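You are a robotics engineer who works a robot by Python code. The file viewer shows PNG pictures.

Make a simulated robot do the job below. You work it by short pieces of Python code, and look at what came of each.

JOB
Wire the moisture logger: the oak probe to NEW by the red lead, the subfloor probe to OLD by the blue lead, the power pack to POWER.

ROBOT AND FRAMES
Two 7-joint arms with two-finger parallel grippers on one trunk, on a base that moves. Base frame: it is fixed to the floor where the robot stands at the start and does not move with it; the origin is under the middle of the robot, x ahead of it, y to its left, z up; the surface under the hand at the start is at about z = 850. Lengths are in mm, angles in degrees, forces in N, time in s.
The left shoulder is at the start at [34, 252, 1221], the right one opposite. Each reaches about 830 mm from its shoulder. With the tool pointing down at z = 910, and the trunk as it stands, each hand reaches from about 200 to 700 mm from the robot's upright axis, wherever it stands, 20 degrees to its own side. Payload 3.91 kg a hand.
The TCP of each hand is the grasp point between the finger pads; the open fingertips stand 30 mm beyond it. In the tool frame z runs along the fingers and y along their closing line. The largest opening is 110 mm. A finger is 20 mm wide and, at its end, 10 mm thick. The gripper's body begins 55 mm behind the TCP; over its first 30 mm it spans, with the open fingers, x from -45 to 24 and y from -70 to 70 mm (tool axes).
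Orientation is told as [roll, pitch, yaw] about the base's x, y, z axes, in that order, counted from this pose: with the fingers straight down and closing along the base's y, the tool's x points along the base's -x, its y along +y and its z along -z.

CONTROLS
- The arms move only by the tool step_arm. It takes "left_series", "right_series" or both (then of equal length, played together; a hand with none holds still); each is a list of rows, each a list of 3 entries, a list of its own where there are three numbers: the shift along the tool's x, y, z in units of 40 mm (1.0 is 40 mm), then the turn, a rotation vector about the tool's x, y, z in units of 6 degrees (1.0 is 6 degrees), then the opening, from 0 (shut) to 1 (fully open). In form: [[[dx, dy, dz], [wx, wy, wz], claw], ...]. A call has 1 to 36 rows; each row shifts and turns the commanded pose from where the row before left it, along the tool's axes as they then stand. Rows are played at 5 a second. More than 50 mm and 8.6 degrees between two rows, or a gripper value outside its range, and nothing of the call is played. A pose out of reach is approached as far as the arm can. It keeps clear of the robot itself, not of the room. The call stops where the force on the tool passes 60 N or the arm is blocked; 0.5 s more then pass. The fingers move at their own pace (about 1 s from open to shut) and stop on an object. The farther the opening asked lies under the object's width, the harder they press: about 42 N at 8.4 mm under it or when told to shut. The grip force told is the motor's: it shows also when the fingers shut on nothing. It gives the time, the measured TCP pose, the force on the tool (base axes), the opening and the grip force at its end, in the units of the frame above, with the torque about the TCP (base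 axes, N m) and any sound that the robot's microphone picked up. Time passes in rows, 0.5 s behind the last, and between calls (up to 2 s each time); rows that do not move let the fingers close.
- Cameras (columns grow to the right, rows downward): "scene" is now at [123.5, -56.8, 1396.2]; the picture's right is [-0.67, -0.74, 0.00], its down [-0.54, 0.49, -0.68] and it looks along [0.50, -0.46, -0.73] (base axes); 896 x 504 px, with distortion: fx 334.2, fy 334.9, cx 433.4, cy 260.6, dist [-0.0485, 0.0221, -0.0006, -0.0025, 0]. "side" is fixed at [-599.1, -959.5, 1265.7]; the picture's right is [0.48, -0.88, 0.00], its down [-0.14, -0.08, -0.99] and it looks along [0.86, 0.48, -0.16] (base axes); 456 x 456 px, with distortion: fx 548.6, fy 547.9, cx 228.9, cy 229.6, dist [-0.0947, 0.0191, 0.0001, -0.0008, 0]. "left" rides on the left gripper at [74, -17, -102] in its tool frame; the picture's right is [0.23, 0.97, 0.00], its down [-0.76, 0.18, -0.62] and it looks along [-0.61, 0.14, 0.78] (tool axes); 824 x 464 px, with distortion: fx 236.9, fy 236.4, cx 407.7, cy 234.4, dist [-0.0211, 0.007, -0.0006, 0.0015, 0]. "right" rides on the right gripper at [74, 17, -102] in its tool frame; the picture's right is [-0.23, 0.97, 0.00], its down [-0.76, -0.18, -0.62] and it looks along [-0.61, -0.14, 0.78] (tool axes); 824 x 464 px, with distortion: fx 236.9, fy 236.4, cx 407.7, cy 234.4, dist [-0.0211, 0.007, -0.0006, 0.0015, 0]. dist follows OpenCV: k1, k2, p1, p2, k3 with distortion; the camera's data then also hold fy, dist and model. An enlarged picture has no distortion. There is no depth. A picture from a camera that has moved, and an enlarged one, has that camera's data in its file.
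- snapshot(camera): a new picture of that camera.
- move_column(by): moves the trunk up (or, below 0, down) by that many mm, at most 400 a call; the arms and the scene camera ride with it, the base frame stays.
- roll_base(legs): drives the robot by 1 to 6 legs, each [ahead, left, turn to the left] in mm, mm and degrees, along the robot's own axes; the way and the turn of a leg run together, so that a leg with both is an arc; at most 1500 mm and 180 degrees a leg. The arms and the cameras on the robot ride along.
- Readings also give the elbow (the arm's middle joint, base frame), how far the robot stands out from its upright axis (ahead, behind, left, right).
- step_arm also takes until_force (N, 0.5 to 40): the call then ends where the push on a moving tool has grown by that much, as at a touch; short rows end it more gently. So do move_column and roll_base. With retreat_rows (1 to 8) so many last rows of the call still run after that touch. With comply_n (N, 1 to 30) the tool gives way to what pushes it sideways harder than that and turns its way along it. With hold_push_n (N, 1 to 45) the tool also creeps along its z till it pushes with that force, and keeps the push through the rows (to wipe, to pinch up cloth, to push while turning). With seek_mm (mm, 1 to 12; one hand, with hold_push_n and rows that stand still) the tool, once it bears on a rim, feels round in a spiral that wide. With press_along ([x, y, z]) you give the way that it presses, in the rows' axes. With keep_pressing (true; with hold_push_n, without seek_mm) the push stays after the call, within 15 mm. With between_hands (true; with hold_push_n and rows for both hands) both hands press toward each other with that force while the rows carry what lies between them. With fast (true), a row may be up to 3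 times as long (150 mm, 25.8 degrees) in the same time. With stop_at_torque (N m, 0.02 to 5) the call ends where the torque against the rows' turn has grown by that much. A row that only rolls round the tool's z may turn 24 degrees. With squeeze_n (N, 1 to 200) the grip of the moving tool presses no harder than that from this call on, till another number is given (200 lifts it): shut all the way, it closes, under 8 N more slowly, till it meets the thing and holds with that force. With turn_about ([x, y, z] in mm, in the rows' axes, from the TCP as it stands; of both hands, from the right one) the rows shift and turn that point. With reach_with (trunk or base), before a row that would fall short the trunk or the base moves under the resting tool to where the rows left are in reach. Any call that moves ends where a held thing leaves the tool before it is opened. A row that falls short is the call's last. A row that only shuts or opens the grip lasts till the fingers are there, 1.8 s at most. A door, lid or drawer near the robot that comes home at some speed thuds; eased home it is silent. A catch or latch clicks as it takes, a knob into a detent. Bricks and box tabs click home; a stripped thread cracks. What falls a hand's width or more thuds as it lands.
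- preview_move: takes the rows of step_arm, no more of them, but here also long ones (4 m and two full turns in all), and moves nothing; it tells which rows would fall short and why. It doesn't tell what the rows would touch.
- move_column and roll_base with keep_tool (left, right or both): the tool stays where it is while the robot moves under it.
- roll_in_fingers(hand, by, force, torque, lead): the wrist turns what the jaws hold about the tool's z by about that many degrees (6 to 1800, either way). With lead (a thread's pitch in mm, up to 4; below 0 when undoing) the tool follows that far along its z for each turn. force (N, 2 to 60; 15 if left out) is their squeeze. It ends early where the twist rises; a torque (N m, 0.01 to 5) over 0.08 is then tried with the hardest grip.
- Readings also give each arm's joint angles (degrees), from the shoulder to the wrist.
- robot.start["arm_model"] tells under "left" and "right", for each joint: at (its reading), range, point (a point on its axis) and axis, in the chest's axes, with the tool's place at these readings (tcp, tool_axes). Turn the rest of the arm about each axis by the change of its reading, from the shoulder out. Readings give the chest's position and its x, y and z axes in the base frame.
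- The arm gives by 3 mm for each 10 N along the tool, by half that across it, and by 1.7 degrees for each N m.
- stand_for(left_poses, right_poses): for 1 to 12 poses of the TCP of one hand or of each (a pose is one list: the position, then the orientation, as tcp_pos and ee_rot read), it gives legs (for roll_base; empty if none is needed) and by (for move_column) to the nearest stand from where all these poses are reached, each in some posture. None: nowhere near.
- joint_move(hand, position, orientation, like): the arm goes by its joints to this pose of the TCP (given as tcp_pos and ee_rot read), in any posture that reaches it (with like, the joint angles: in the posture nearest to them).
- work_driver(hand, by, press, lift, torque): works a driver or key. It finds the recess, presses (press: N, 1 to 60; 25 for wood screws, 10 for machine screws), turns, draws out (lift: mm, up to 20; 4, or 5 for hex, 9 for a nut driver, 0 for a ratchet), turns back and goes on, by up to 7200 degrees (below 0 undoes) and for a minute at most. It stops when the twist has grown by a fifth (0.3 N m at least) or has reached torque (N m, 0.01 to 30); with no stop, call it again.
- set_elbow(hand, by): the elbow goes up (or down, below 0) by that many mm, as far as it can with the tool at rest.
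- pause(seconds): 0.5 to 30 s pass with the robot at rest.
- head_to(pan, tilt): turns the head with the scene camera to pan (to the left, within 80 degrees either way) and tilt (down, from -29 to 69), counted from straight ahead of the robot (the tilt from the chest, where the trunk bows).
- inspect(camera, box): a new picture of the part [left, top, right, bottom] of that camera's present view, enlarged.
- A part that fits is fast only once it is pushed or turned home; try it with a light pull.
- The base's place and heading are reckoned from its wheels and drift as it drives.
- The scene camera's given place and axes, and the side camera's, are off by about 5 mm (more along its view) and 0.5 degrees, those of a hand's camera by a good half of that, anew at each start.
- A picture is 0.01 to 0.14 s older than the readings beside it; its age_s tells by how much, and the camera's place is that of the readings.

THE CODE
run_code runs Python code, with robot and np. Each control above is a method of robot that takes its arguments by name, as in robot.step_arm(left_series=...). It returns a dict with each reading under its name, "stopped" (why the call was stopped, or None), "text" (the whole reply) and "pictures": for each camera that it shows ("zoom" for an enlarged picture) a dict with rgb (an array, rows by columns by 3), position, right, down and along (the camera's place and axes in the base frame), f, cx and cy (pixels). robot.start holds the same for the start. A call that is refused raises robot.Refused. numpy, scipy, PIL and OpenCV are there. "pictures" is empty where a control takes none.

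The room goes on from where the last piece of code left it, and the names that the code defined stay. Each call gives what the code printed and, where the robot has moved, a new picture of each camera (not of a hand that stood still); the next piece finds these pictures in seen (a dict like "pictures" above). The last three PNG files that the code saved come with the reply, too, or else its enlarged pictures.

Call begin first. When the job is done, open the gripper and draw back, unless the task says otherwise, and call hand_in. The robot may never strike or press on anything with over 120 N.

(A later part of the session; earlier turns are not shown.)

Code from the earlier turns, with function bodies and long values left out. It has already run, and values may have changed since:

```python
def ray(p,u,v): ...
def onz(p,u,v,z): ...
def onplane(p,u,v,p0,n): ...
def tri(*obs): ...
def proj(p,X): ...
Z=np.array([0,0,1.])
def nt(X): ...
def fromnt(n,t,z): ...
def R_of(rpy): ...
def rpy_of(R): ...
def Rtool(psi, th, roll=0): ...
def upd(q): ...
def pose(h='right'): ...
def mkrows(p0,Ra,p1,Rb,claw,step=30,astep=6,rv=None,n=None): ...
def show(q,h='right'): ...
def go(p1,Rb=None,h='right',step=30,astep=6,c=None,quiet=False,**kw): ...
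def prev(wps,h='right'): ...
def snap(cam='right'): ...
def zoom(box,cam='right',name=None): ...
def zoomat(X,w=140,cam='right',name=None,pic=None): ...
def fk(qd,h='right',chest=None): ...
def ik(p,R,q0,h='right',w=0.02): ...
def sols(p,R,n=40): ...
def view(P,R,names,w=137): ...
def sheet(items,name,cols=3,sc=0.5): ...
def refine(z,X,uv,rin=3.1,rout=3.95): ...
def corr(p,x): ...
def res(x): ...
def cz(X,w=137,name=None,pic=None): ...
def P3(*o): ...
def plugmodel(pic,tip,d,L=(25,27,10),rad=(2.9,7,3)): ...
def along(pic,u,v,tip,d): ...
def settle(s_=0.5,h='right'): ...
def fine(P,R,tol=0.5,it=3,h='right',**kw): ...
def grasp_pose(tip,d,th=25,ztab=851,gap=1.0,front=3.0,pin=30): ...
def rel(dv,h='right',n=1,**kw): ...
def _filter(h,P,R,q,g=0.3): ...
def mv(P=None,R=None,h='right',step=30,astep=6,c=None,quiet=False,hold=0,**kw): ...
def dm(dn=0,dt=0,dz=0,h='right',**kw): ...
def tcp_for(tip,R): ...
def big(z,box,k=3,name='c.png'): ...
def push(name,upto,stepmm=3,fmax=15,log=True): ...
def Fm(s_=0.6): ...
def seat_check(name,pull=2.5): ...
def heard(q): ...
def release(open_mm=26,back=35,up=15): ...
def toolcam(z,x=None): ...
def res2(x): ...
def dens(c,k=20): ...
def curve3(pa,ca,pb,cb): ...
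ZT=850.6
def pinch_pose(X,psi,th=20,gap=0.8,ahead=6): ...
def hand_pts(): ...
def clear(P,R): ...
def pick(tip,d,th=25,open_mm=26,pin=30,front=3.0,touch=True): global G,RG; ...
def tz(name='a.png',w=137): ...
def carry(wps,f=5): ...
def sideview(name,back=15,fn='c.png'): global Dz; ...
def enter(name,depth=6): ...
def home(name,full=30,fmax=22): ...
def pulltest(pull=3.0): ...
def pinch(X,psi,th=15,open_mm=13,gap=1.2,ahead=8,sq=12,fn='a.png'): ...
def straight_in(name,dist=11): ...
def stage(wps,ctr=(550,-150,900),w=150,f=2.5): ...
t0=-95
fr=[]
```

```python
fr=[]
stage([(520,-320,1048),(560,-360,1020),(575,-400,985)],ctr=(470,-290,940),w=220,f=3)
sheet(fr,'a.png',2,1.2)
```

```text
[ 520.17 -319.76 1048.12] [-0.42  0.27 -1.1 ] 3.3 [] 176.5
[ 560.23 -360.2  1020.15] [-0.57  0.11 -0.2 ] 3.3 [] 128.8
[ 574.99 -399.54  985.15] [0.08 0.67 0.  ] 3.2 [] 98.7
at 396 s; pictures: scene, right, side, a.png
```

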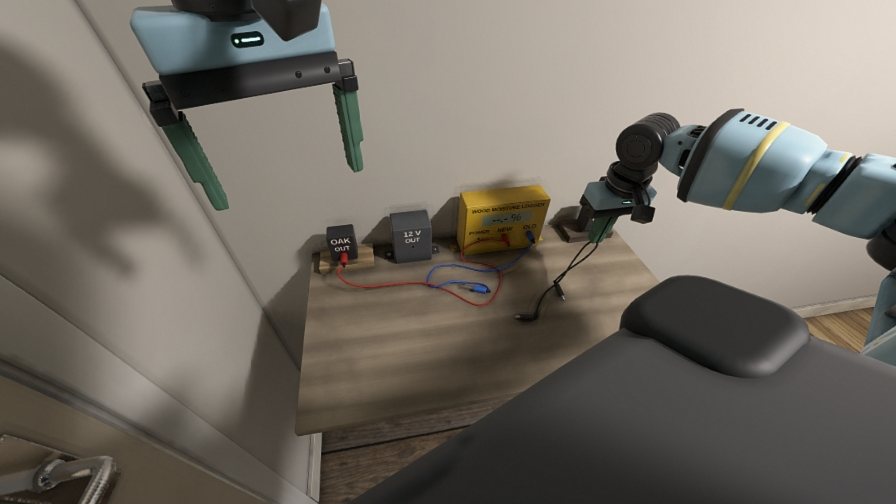

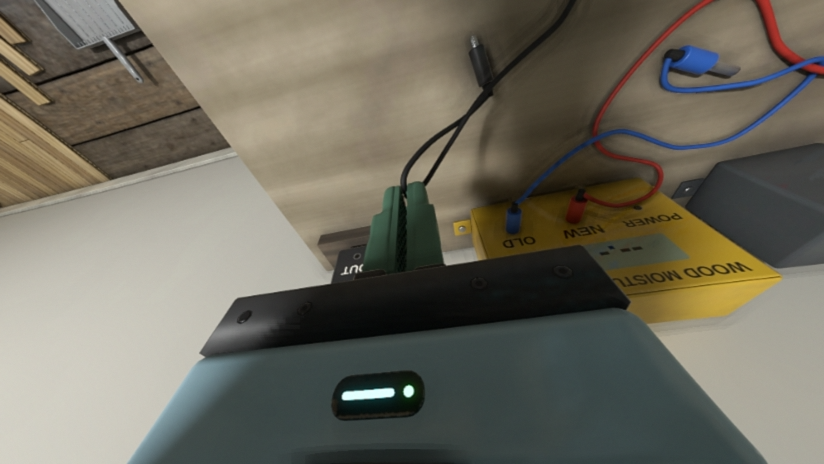

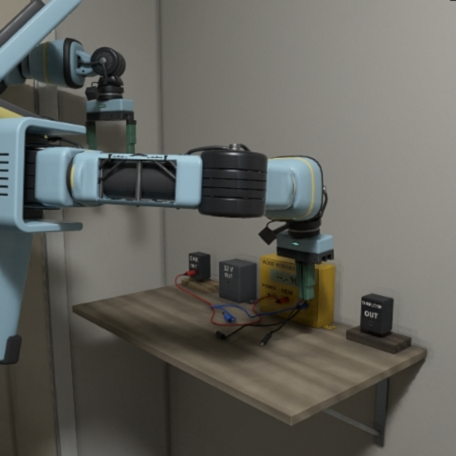

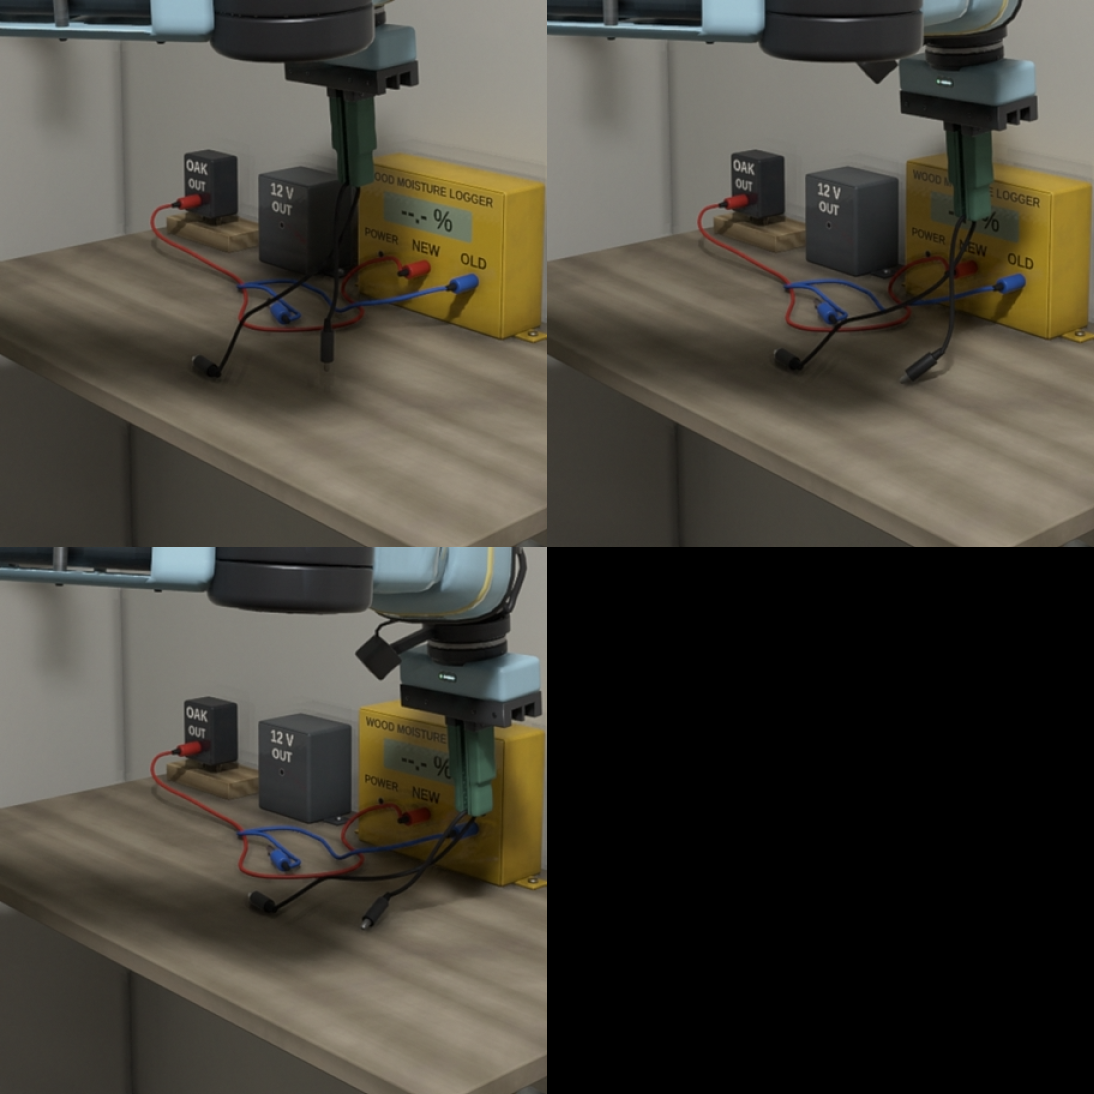

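```python
fr=[]
stage([(560,-450,945),(545,-490,905),(540,-500,888)],ctr=(490,-380,900),w=200,f=3)
sheet(fr,'a.png',2,1.2)
```

```text
[ 559.93 -449.74  945.33] [ 0.33 -0.62  1.1 ] 3.2 [] 104.2
[ 545.49 -489.81  904.76] [ 0.08  0.67 -0.2 ] 3.2 [] 100.2
[ 540.39 -499.69  888.18] [-0.61 -0.65  0.3 ] 3.2 [] 89.8
at 404 s; pictures: scene, right, side, a.png
```

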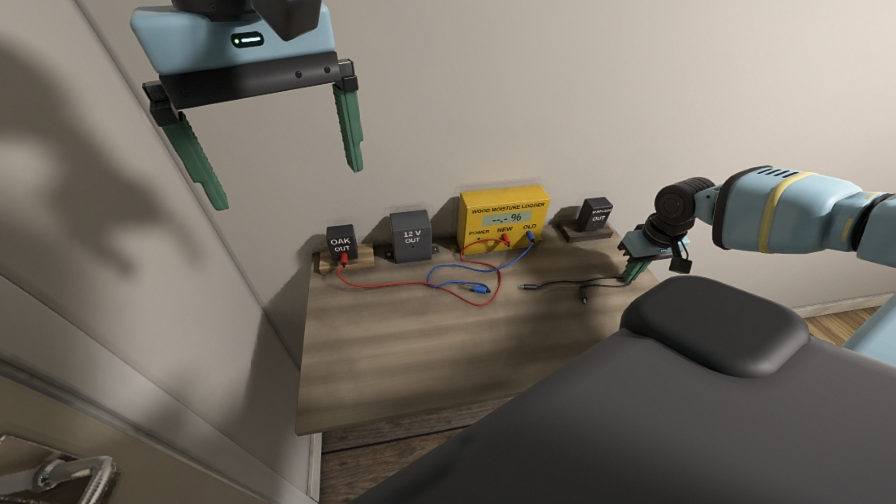

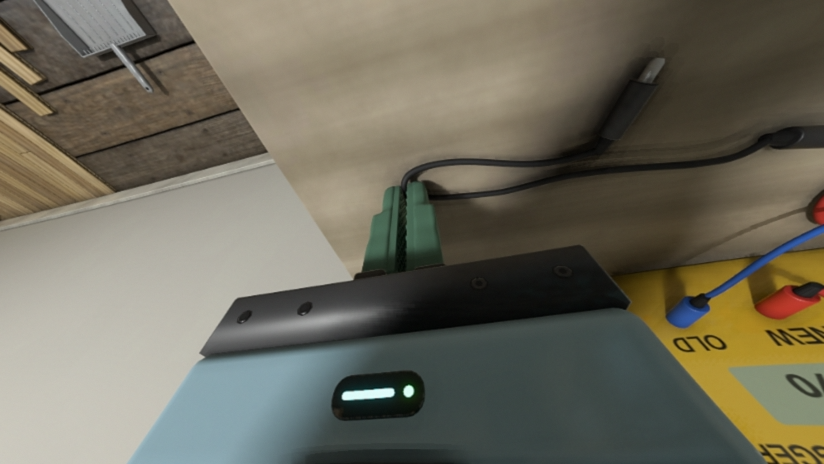

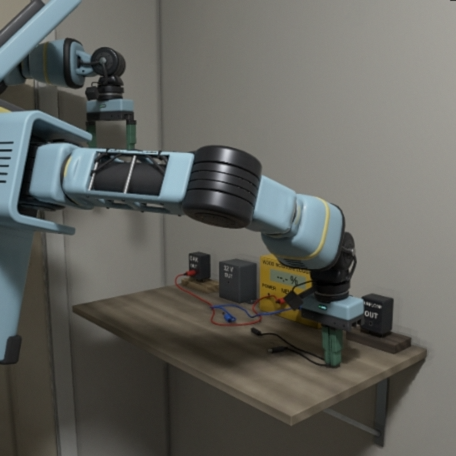

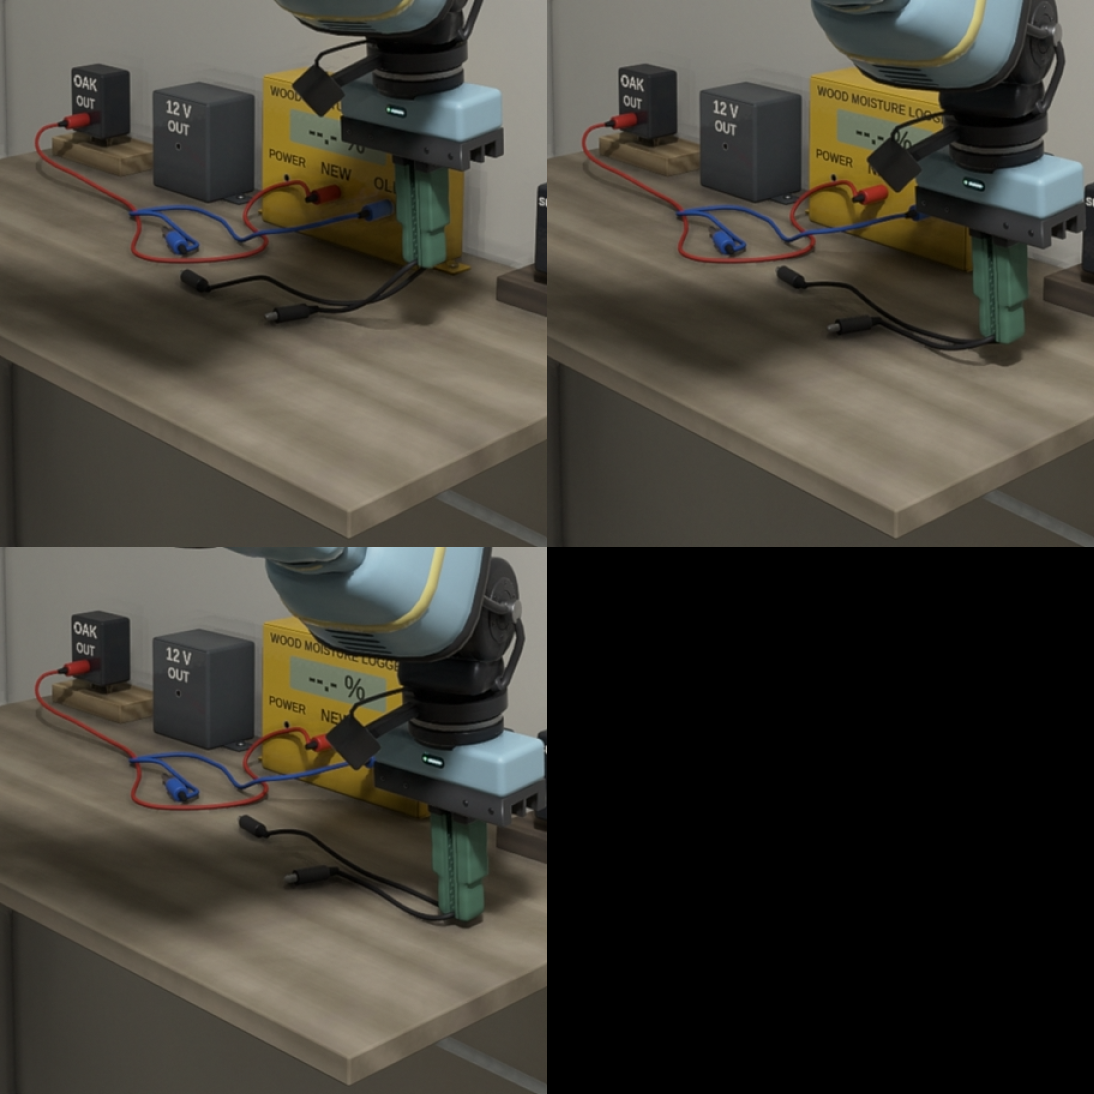

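```python
fr=[]
stage([(495,-520,889)],ctr=(490,-380,900),w=200,f=3)
mv(c=12/110,hold=4,quiet=True,squeeze_n=200)
settle(1)
dm(0,0,50,step=6,quiet=True)
fr.append(zoomat(fromnt(490,-380,900),200,'side')['rgb']);sheet(fr,'a.png',2,1.2)
mv(fromnt(560,-190,975),Rtool(0,0),c=1.0,quiet=True);settle()
C1=cz(fromnt(545,-165,858),190,'b.png')
```

```text
[ 495.14 -520.03  889.03] [ 0.2  -0.25  0.  ] 3.2 [] 90.9
at 414 s; pictures: scene, right, side, a.png, b.png
```

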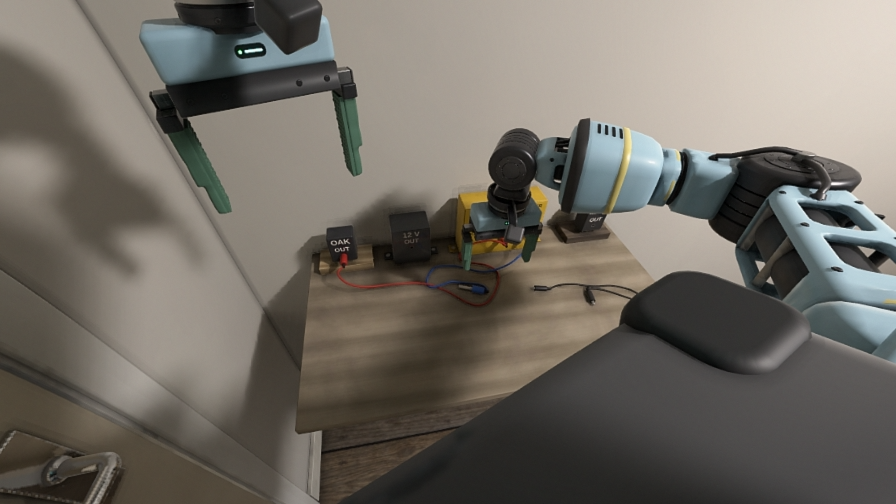

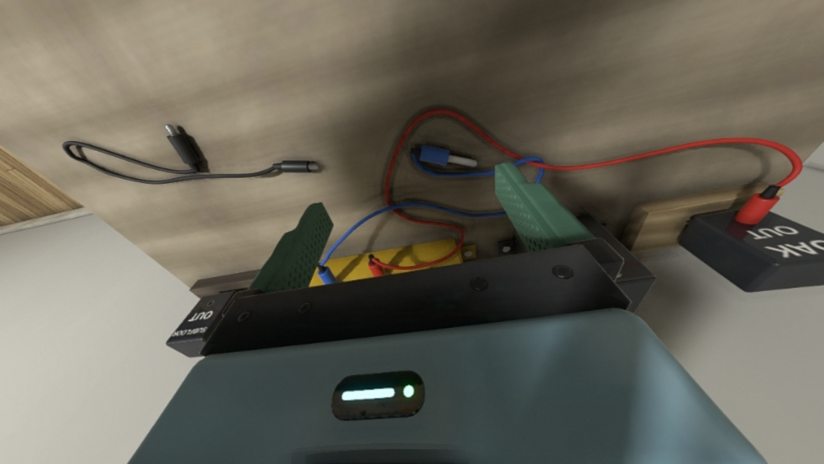

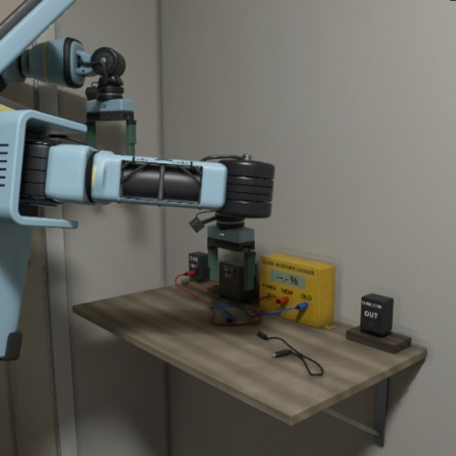

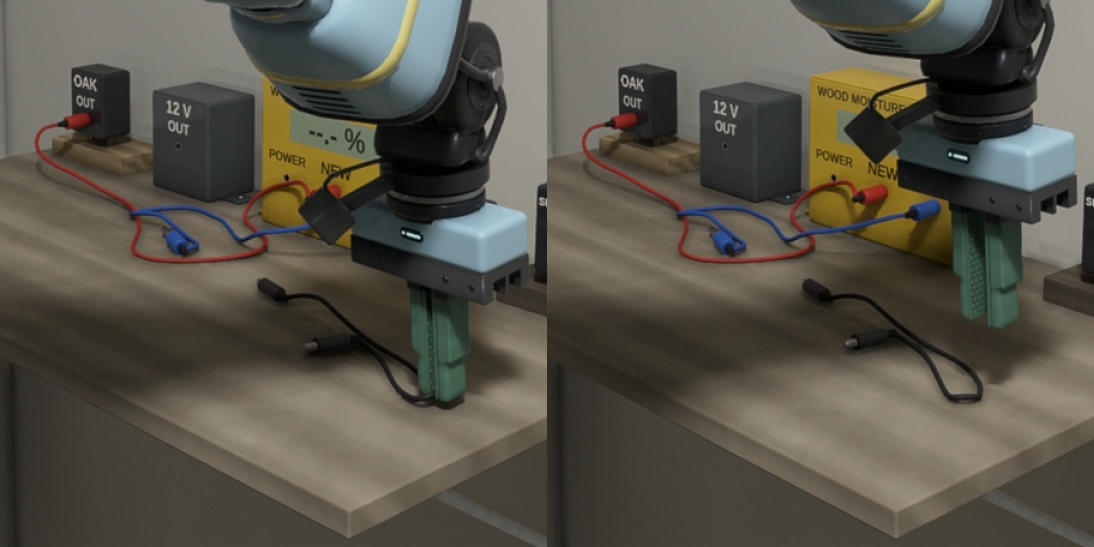

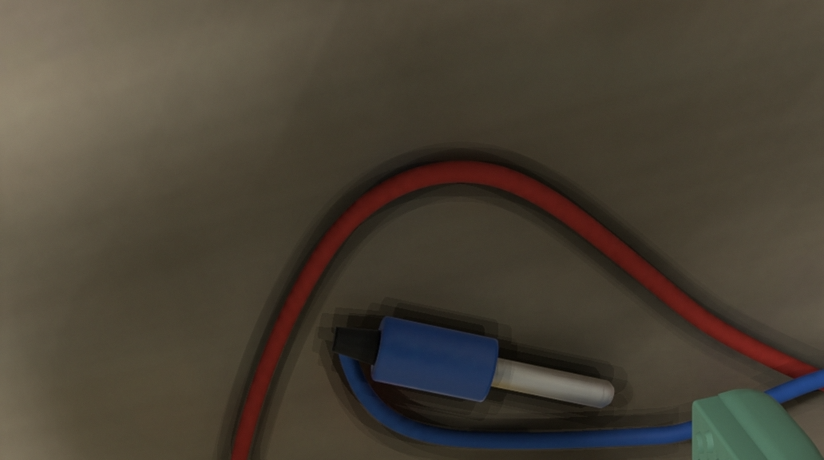

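```python
C1=cz(fromnt(560,-160,858),137,'a.png')
mv(fromnt(540,-185,935),Rtool(65,15),c=0.4,quiet=True);settle()
C2=cz(fromnt(555,-165,858),170,'b.png')
```

```text
at 417 s; pictures: scene, right, side, a.png, b.png
```

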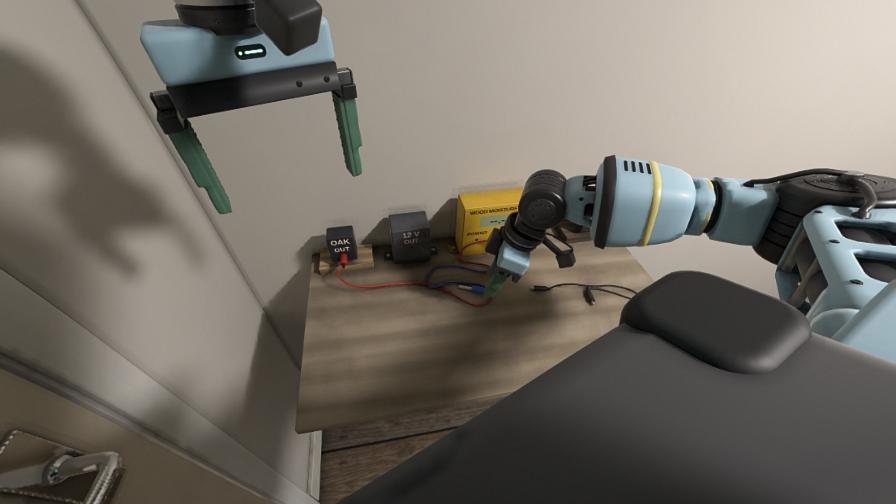

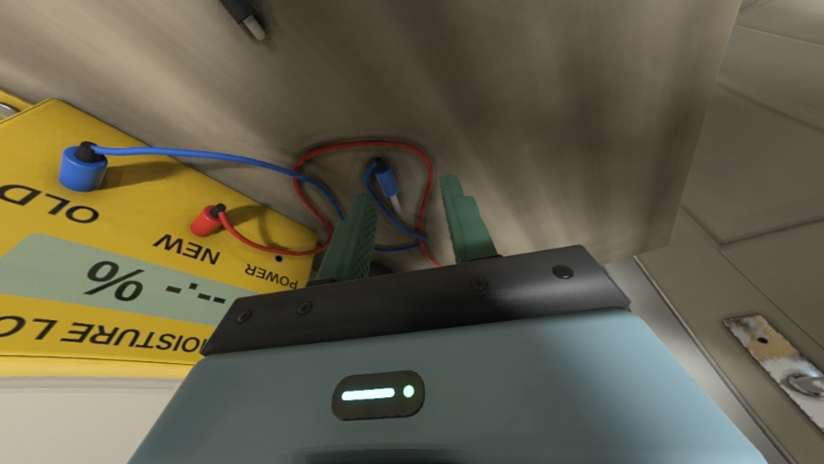

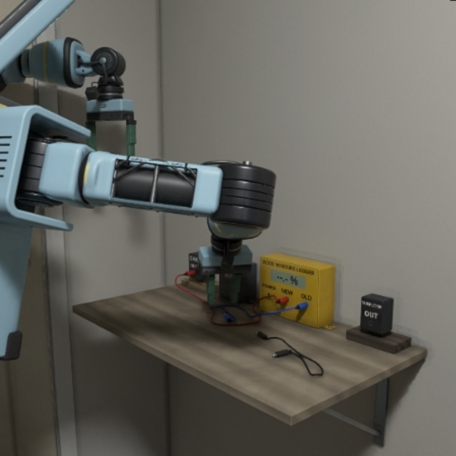

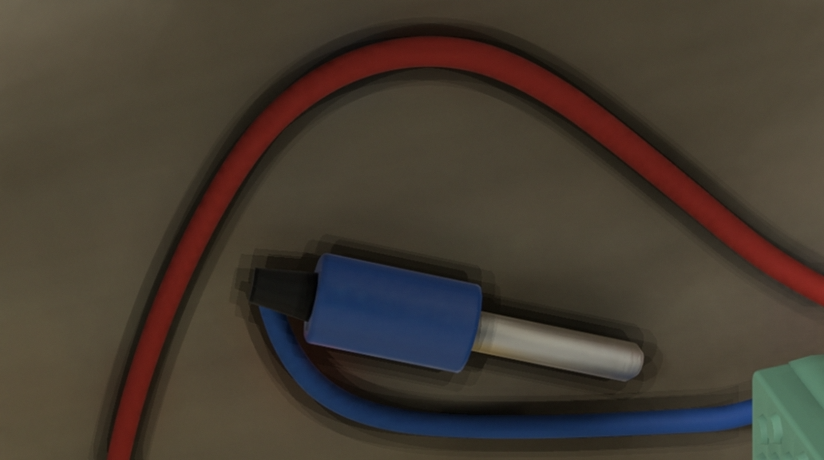

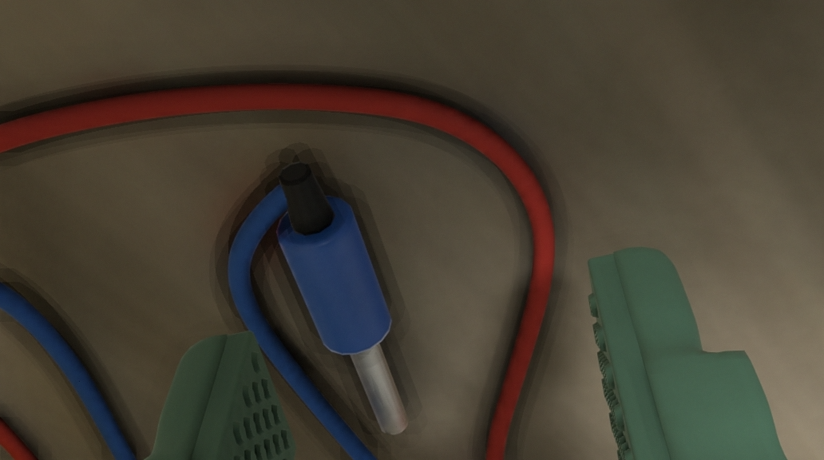

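```python
b1t=P3((C1,641,362),(C2,394,424));b1b=P3((C1,254,286),(C2,295,173));d1=(b1t-b1b);print(np.linalg.norm(d1));d1/=np.linalg.norm(d1)
print(nt(onz(C1,641,362,856.8)),nt(onz(C1,254,286,857.8)))
e1=np.cross(Z,d1);e1/=np.linalg.norm(e1)
for u,v in [(272,320),(300,372),(340,403),(400,422),(480,427),(600,424),(740,413)]:
    X=onz(C1,u,v,854);print('s',round((b1t-X)@d1,1),'lat',round((X-b1t)@e1,1))
cv=curve3(C1,[(300,372),(340,403),(400,422),(480,427),(600,424)],C2,[(283,195),(255,225),(240,265),(247,310),(275,355),(315,405),(360,455)])
```

```text
[ 591.63 -124.48  852.9 ] [0.23 0.23]
[ 563.81 -185.29  853.68] [0.06 0.06]
66.87196597409915
[ 589.55 -125.22  856.8 ] [ 562.43 -185.03  857.8 ]
s 62.8 lat -4.8
s 56.2 lat -12.6
s 48.3 lat -16.6
s 37.2 lat -17.9
s 23.4 lat -16.0
s 3.2 lat -11.3
s -19.7 lat -4.5
[ 579.2  -180.82  855.33] 0.06
[ 586.5  -175.26  854.39] 0.02
[ 582.37 -166.18  875.05] 0.01
[ 591.82 -153.14  863.38] 0.01
[ 595.82 -133.65  863.28] 0.01
at 417 s; pictures: none, as the robot has not moved
```

```python
tA=onz(C2,394,424,856.8);bA=onz(C2,295,173,857.8);print(nt(tA),nt(bA))
d1=(tA-bA)*[1,1,0];d1/=np.linalg.norm(d1)
tC=onz(C1,641,362,856.8);b1t=tA+d1*((tC-tA)@d1);print(nt(b1t))
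G,RG,psi=grasp_pose(b1t,d1,8,ZT,4.6,2.0);print(nt(G),psi,clear(G,RG))
mv(G+Z*25,RG,c=21/110,step=10,until_force=4,quiet=True)
tz('c.png',170)
mv(G+Z*5,RG,step=4,until_force=3,quiet=True)
mv(G-Z*4,RG,step=0.7,until_force=2.5)
tz('a.png',170)
```

```text
[ 589.25 -127.92  856.8 ] [ 561.65 -187.41  857.8 ]
[ 590.33 -125.58  856.8 ]
[ 570.94 -167.38  886.3 ] 65.11479702367704 {'pack': 96.8, 'logger': 44.9, 'oak': 239.5, 'sub': 242.2, 'wall': 110.4, 'shelf': 86.8}
t 424.2 stop stopped in row 13 (right hand): the force on the tool changed by as much as was asked; the commanded pose now lies on the row's line, as far along as the tool got | ntz [ 570.41 -166.98  885.  ] rot [-0.1, -7.9, 45.4] F(ntz) [-0.19 -0.07  1.4 ] w 20.7 g 0.2 
   q [87.7, 61.3, -90.5, 98.0, 79.4, -66.7, -7.4] elbow [ 377.55 -424.47 1160.5 ]
    ["right joints allow a turn about the tool's z of: [180.0, -160.0]", "stopped in row 13 (right hand): the force on the tool changed by as much as was asked; the commanded pose now lies on the row's line, as far along as the tool got"]
   est [ 570.41 -166.98  885.  ] torque [-0.04  0.01  0.  ]
at 424 s; pictures: scene, right, side, c.png, a.png
```

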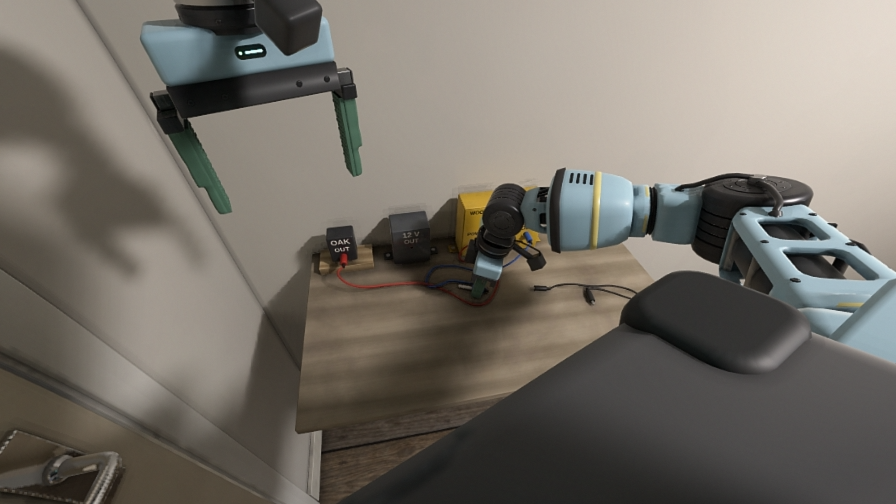

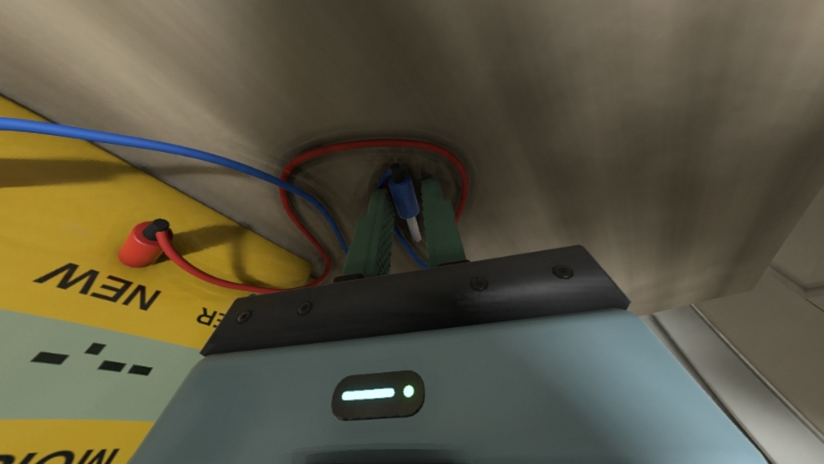

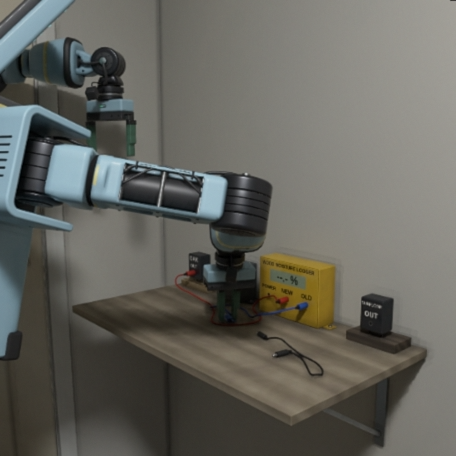

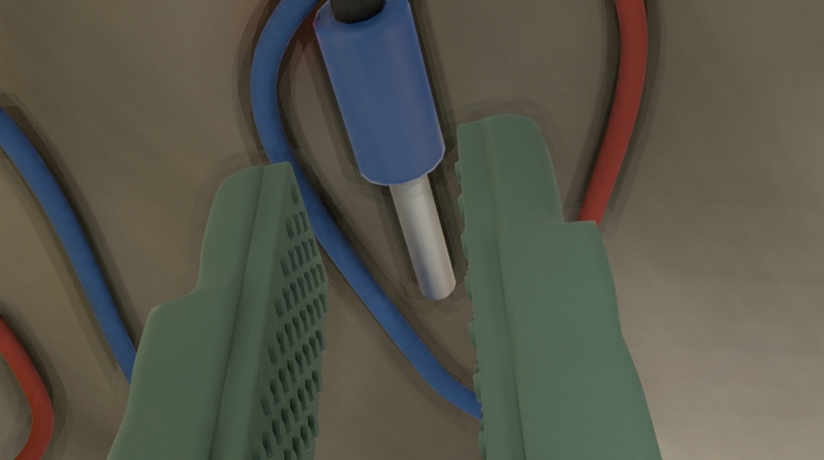

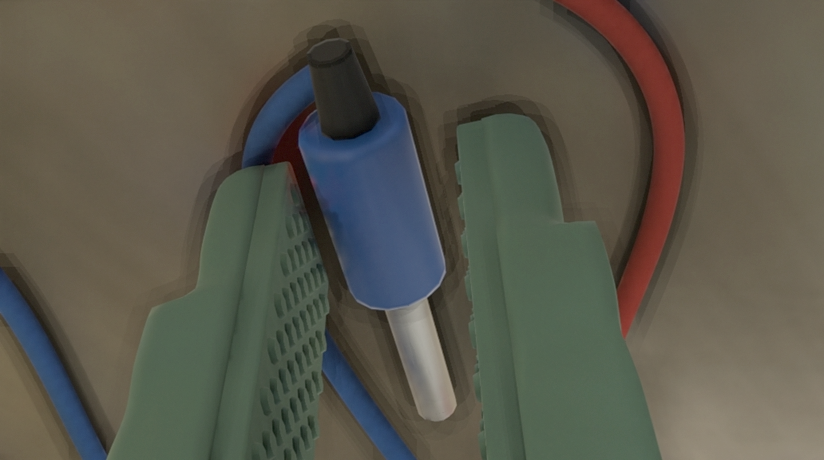

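```python
dm(0.6,-0.3,0.9,quiet=True)
mv(c=0.0,hold=7,squeeze_n=15)
tz('c.png',170)
dm(0,-5,30,step=4,until_force=3)
tz('a.png',170)
sd_=zoomat(fromnt(570,-165,885),90,'side','b.png')
```

```text
t 427.1 stop None | ntz [ 570.59 -167.76  885.  ] rot [-0.1, -7.9, 45.4] F(ntz) [0.53 0.3  0.7 ] w 13.2 g 12.1 
   q [87.7, 61.2, -90.4, 97.9, 79.4, -66.9, -7.4] elbow [ 378.72 -426.81 1159.6 ]
    ["right joints allow a turn about the tool's z of: [180.0, -160.0]"]
   est [ 570.56 -167.32  885.42] torque [ 0.02  0.01 -0.01]
t 429.2 stop None | ntz [ 571.26 -172.52  916.1 ] rot [-0.1, -7.9, 45.4] F(ntz) [ 0.55 -0.33  0.3 ] w 13.2 g 12.3 
   q [90.0, 63.3, -88.6, 100.3, 81.2, -70.5, -7.7] elbow [ 374.83 -432.8  1171.4 ]
    ["right joints allow a turn about the tool's z of: [180.0, -160.0]"]
   est [ 570.77 -172.38  915.62] torque [-0.    0.04  0.03]
at 429 s; pictures: scene, right, side, c.png, a.png, b.png
```

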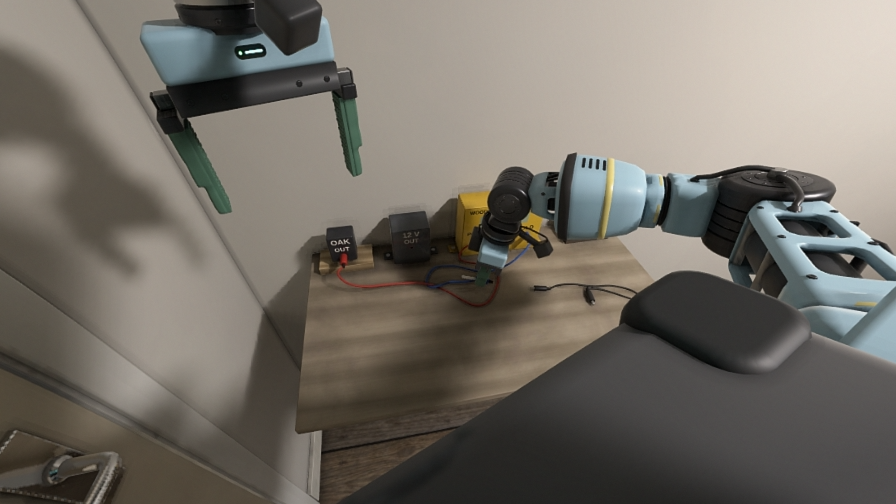

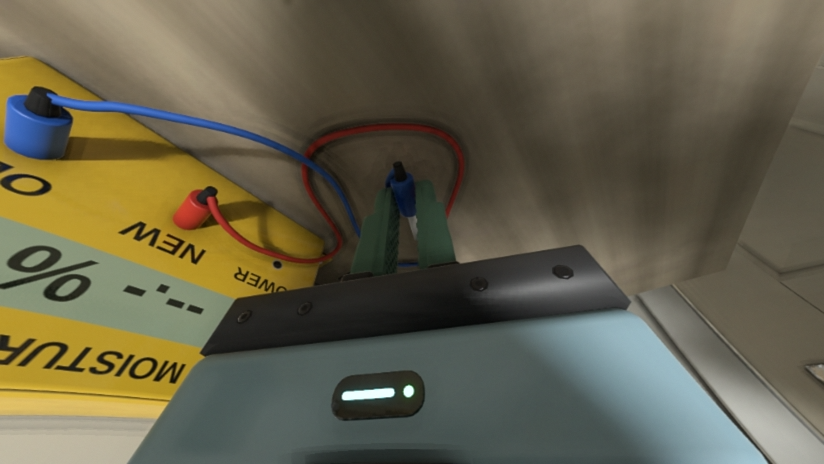

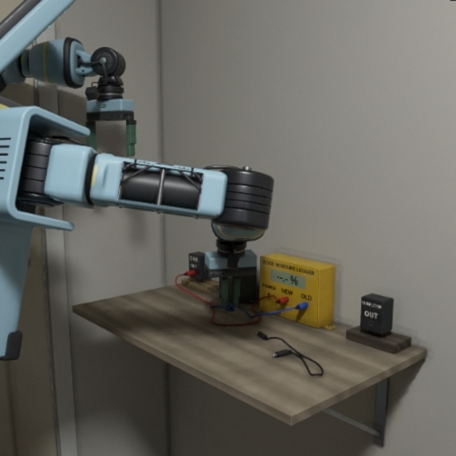

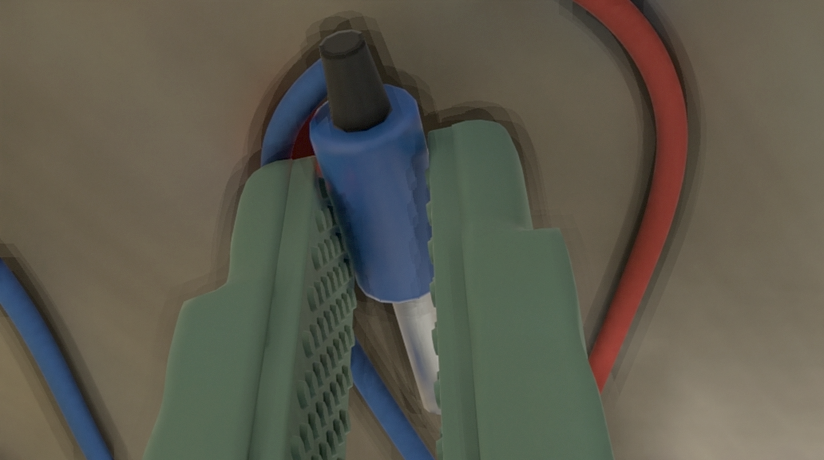

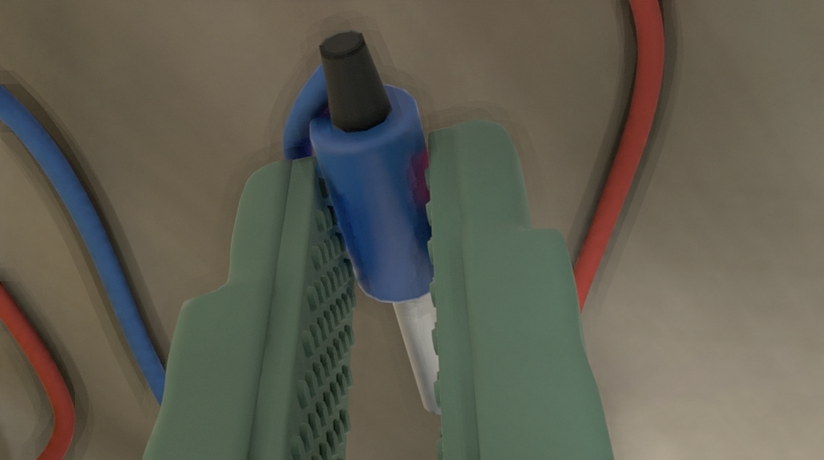

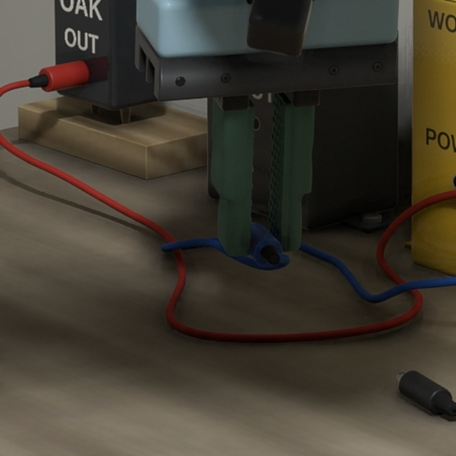

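```python
fr=[]
stage([(565,-200,945,20,8),(565,-290,945,5,8),(585,-370,935,0,8),(600,-420,905,0,8)],ctr=(590,-270,900),w=190,f=2.5)
sheet(fr,'a.png',2,1.2)
e_=zoomat(fromnt(590,-240,880),230,'scene','b.png')
```

```text
[ 565.   -199.75  945.33] [-1.06  0.57  0.  ] 13.2 [] 78.2
[ 565.23 -289.71  944.76] [ 0.36 -0.4   0.  ] 13.2 [] 83.5
[ 585.   -369.88  934.91] [0.4  0.36 0.2 ] 13.2 [] 64.0
[ 599.62 -420.5   905.54] [-0.55  0.33  0.  ] 13.2 [] 54.0
at 443 s; pictures: scene, right, side, a.png, b.png
```

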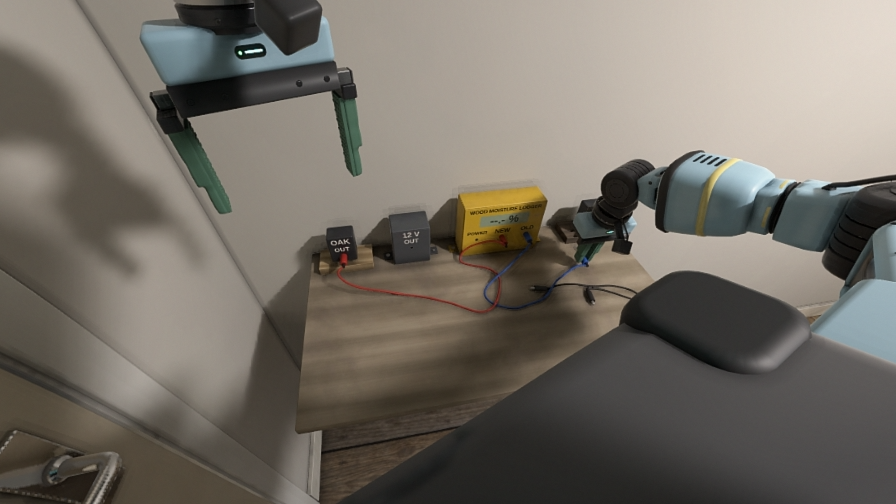

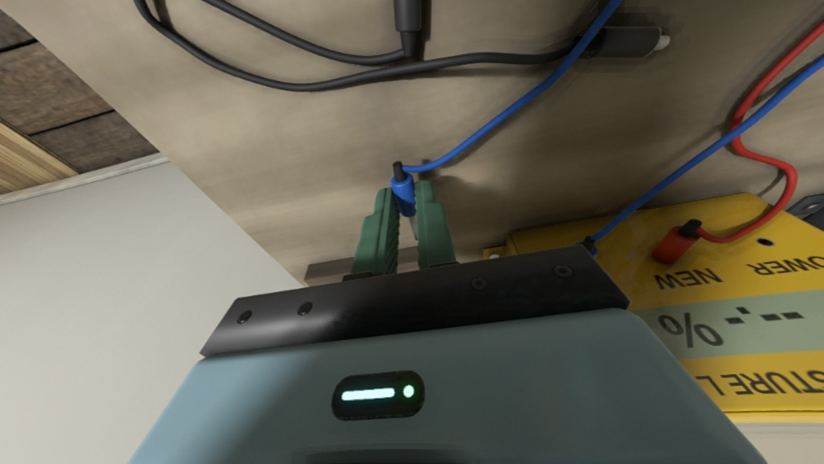

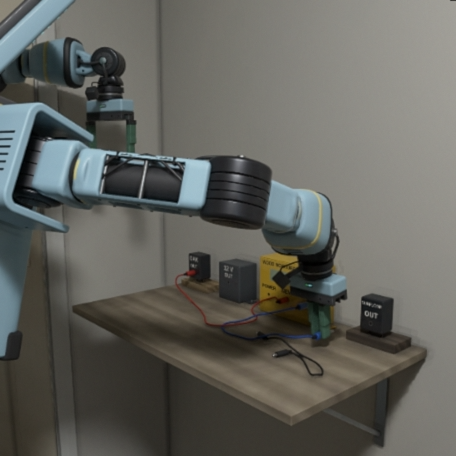

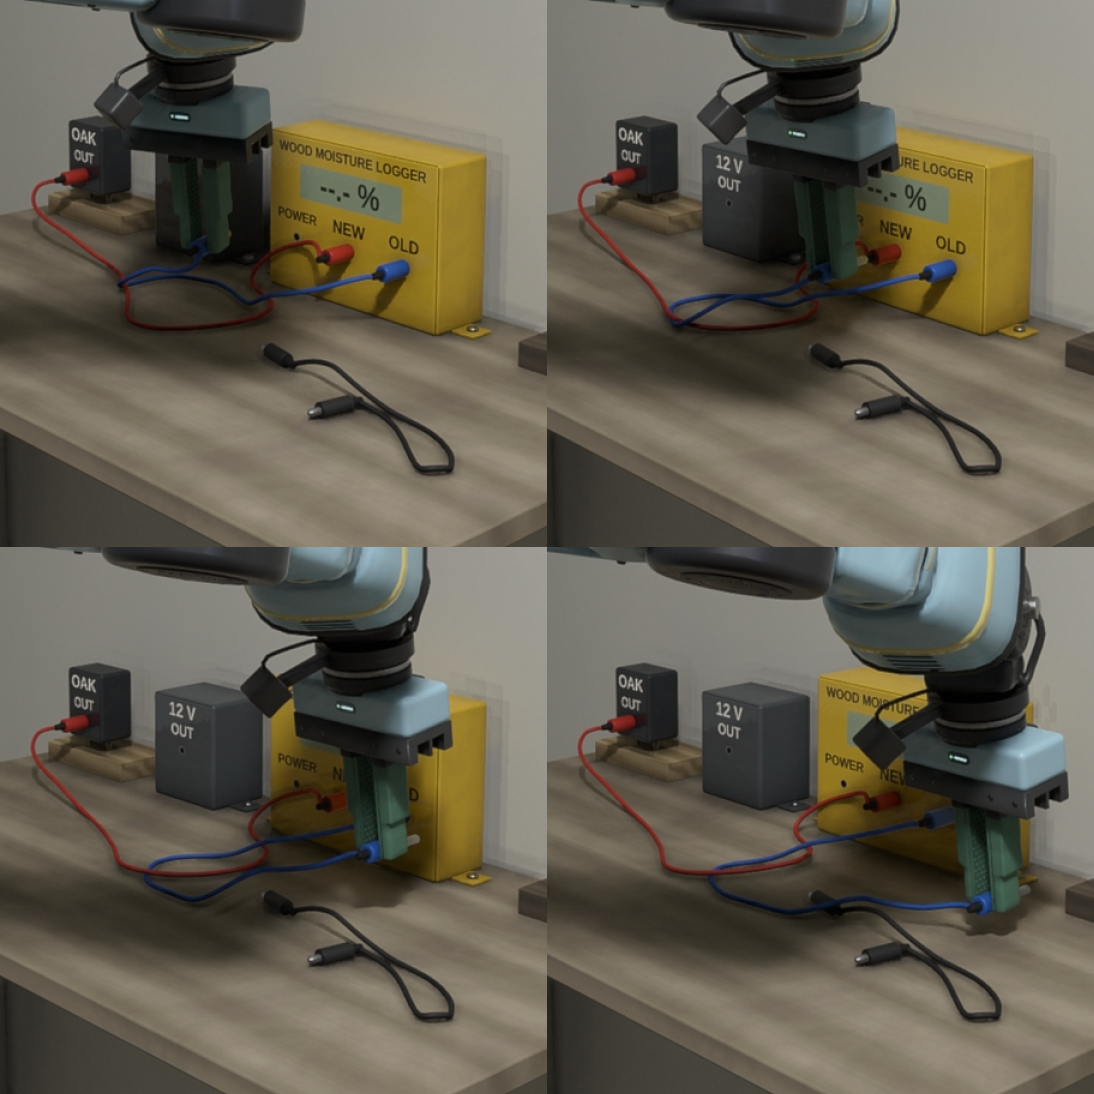

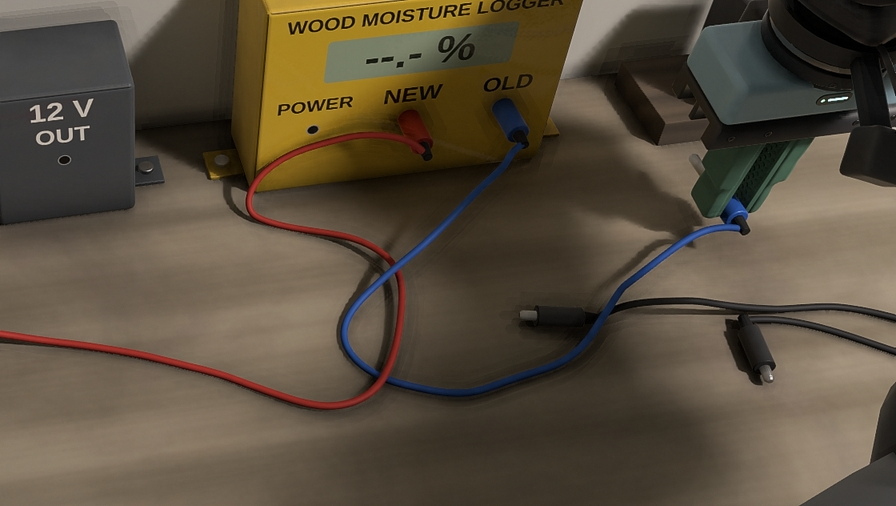

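```python
mv(fromnt(602,-425,890),step=4,quiet=True,until_force=3)
mv(fromnt(602,-425,882),step=0.8,until_force=2.5)
mv(c=22/110,hold=4,quiet=True,squeeze_n=200);settle(1)
tz('a.png',170)
dm(-4,0,35,step=6,quiet=True);settle()
C2=cz(fromnt(612,-425,858),170,'b.png')
```

```text
t 447.2 stop stopped in row 10 (right hand): the force on the tool changed by as much as was asked; the commanded pose now lies on the row's line, as far along as the tool got | ntz [ 600.9  -425.01  885.  ] rot [0.1, -7.9, -19.9] F(ntz) [ 0.1  -0.28  0.6 ] w 13.2 g 12.5 
   q [79.9, 81.1, -84.9, 83.1, 85.0, -61.2, 23.6] elbow [ 298.84 -504.41 1186.1 ]
    ["right joints allow a turn about the tool's z of: [140.0, -190.0]", "stopped in row 10 (right hand): the force on the tool changed by as much as was asked; the commanded pose now lies on the row's line, as far along as the tool got"]
   est [ 600.9  -425.01  885.  ] torque [-0.02 -0.02  0.03]
at 452 s; pictures: scene, right, side, a.png, b.png
```

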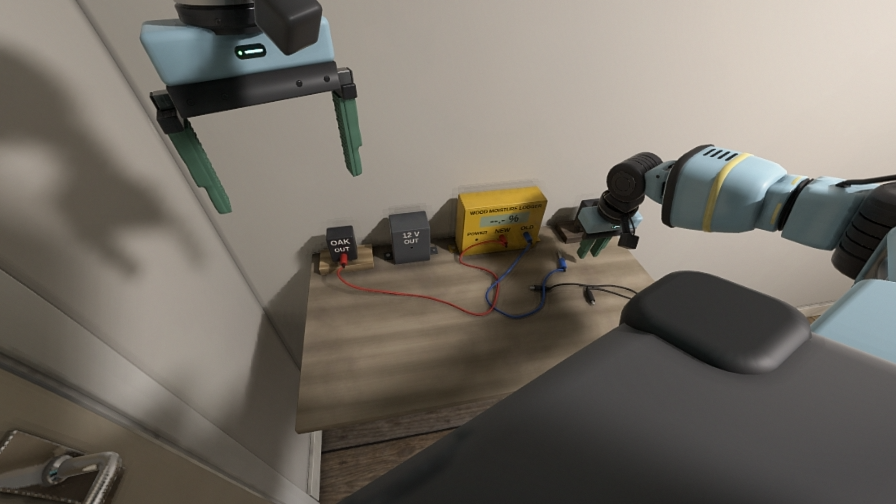

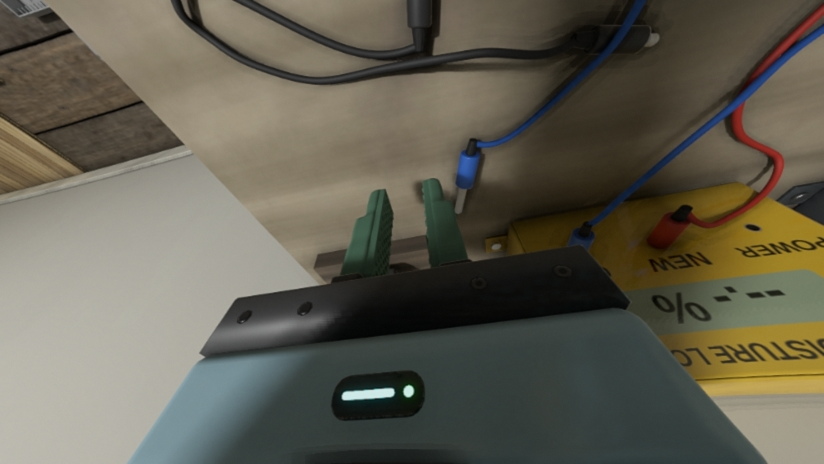

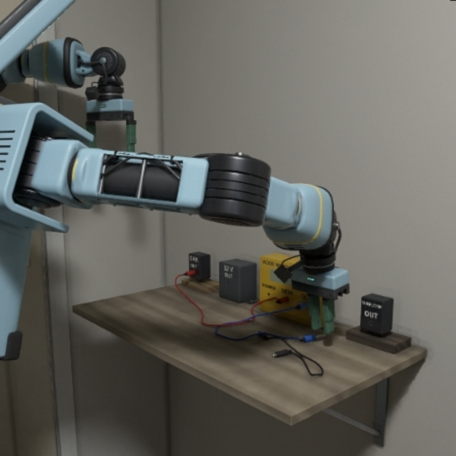

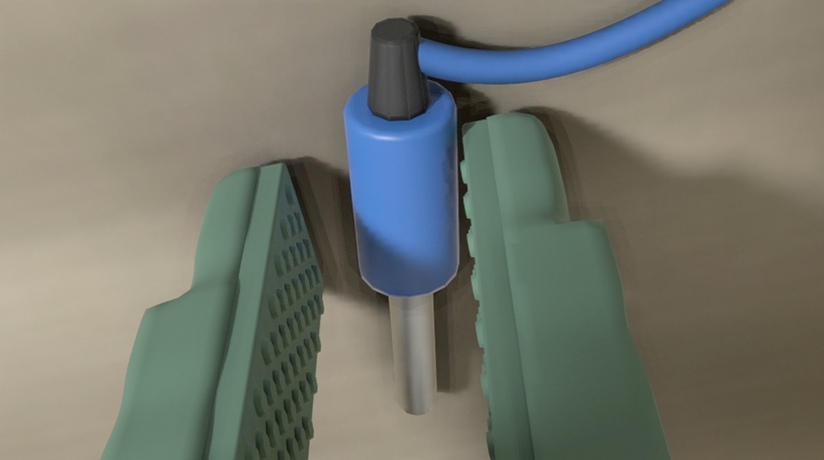

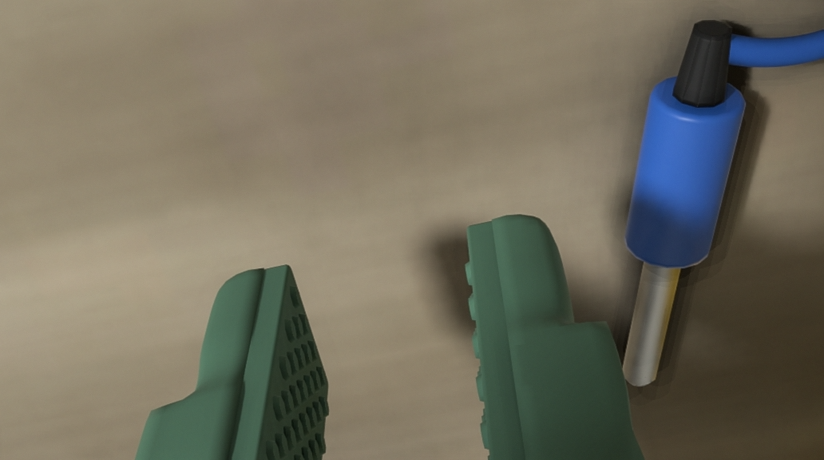

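```python
X0=onz(C2,670,190,857);print(nt(X0))
mv(fromnt(600,-400,955),Rtool(60,5),c=0.6,quiet=True);settle()
C1=cz(X0,137,'a.png')
mv(fromnt(592,-388,930),Rtool(-8,20),c=0.35,quiet=True);settle()
C2=cz(X0,150,'b.png')
```

```text
[ 614.52 -383.44  857.  ]
at 458 s; pictures: scene, right, side, a.png, b.png
```

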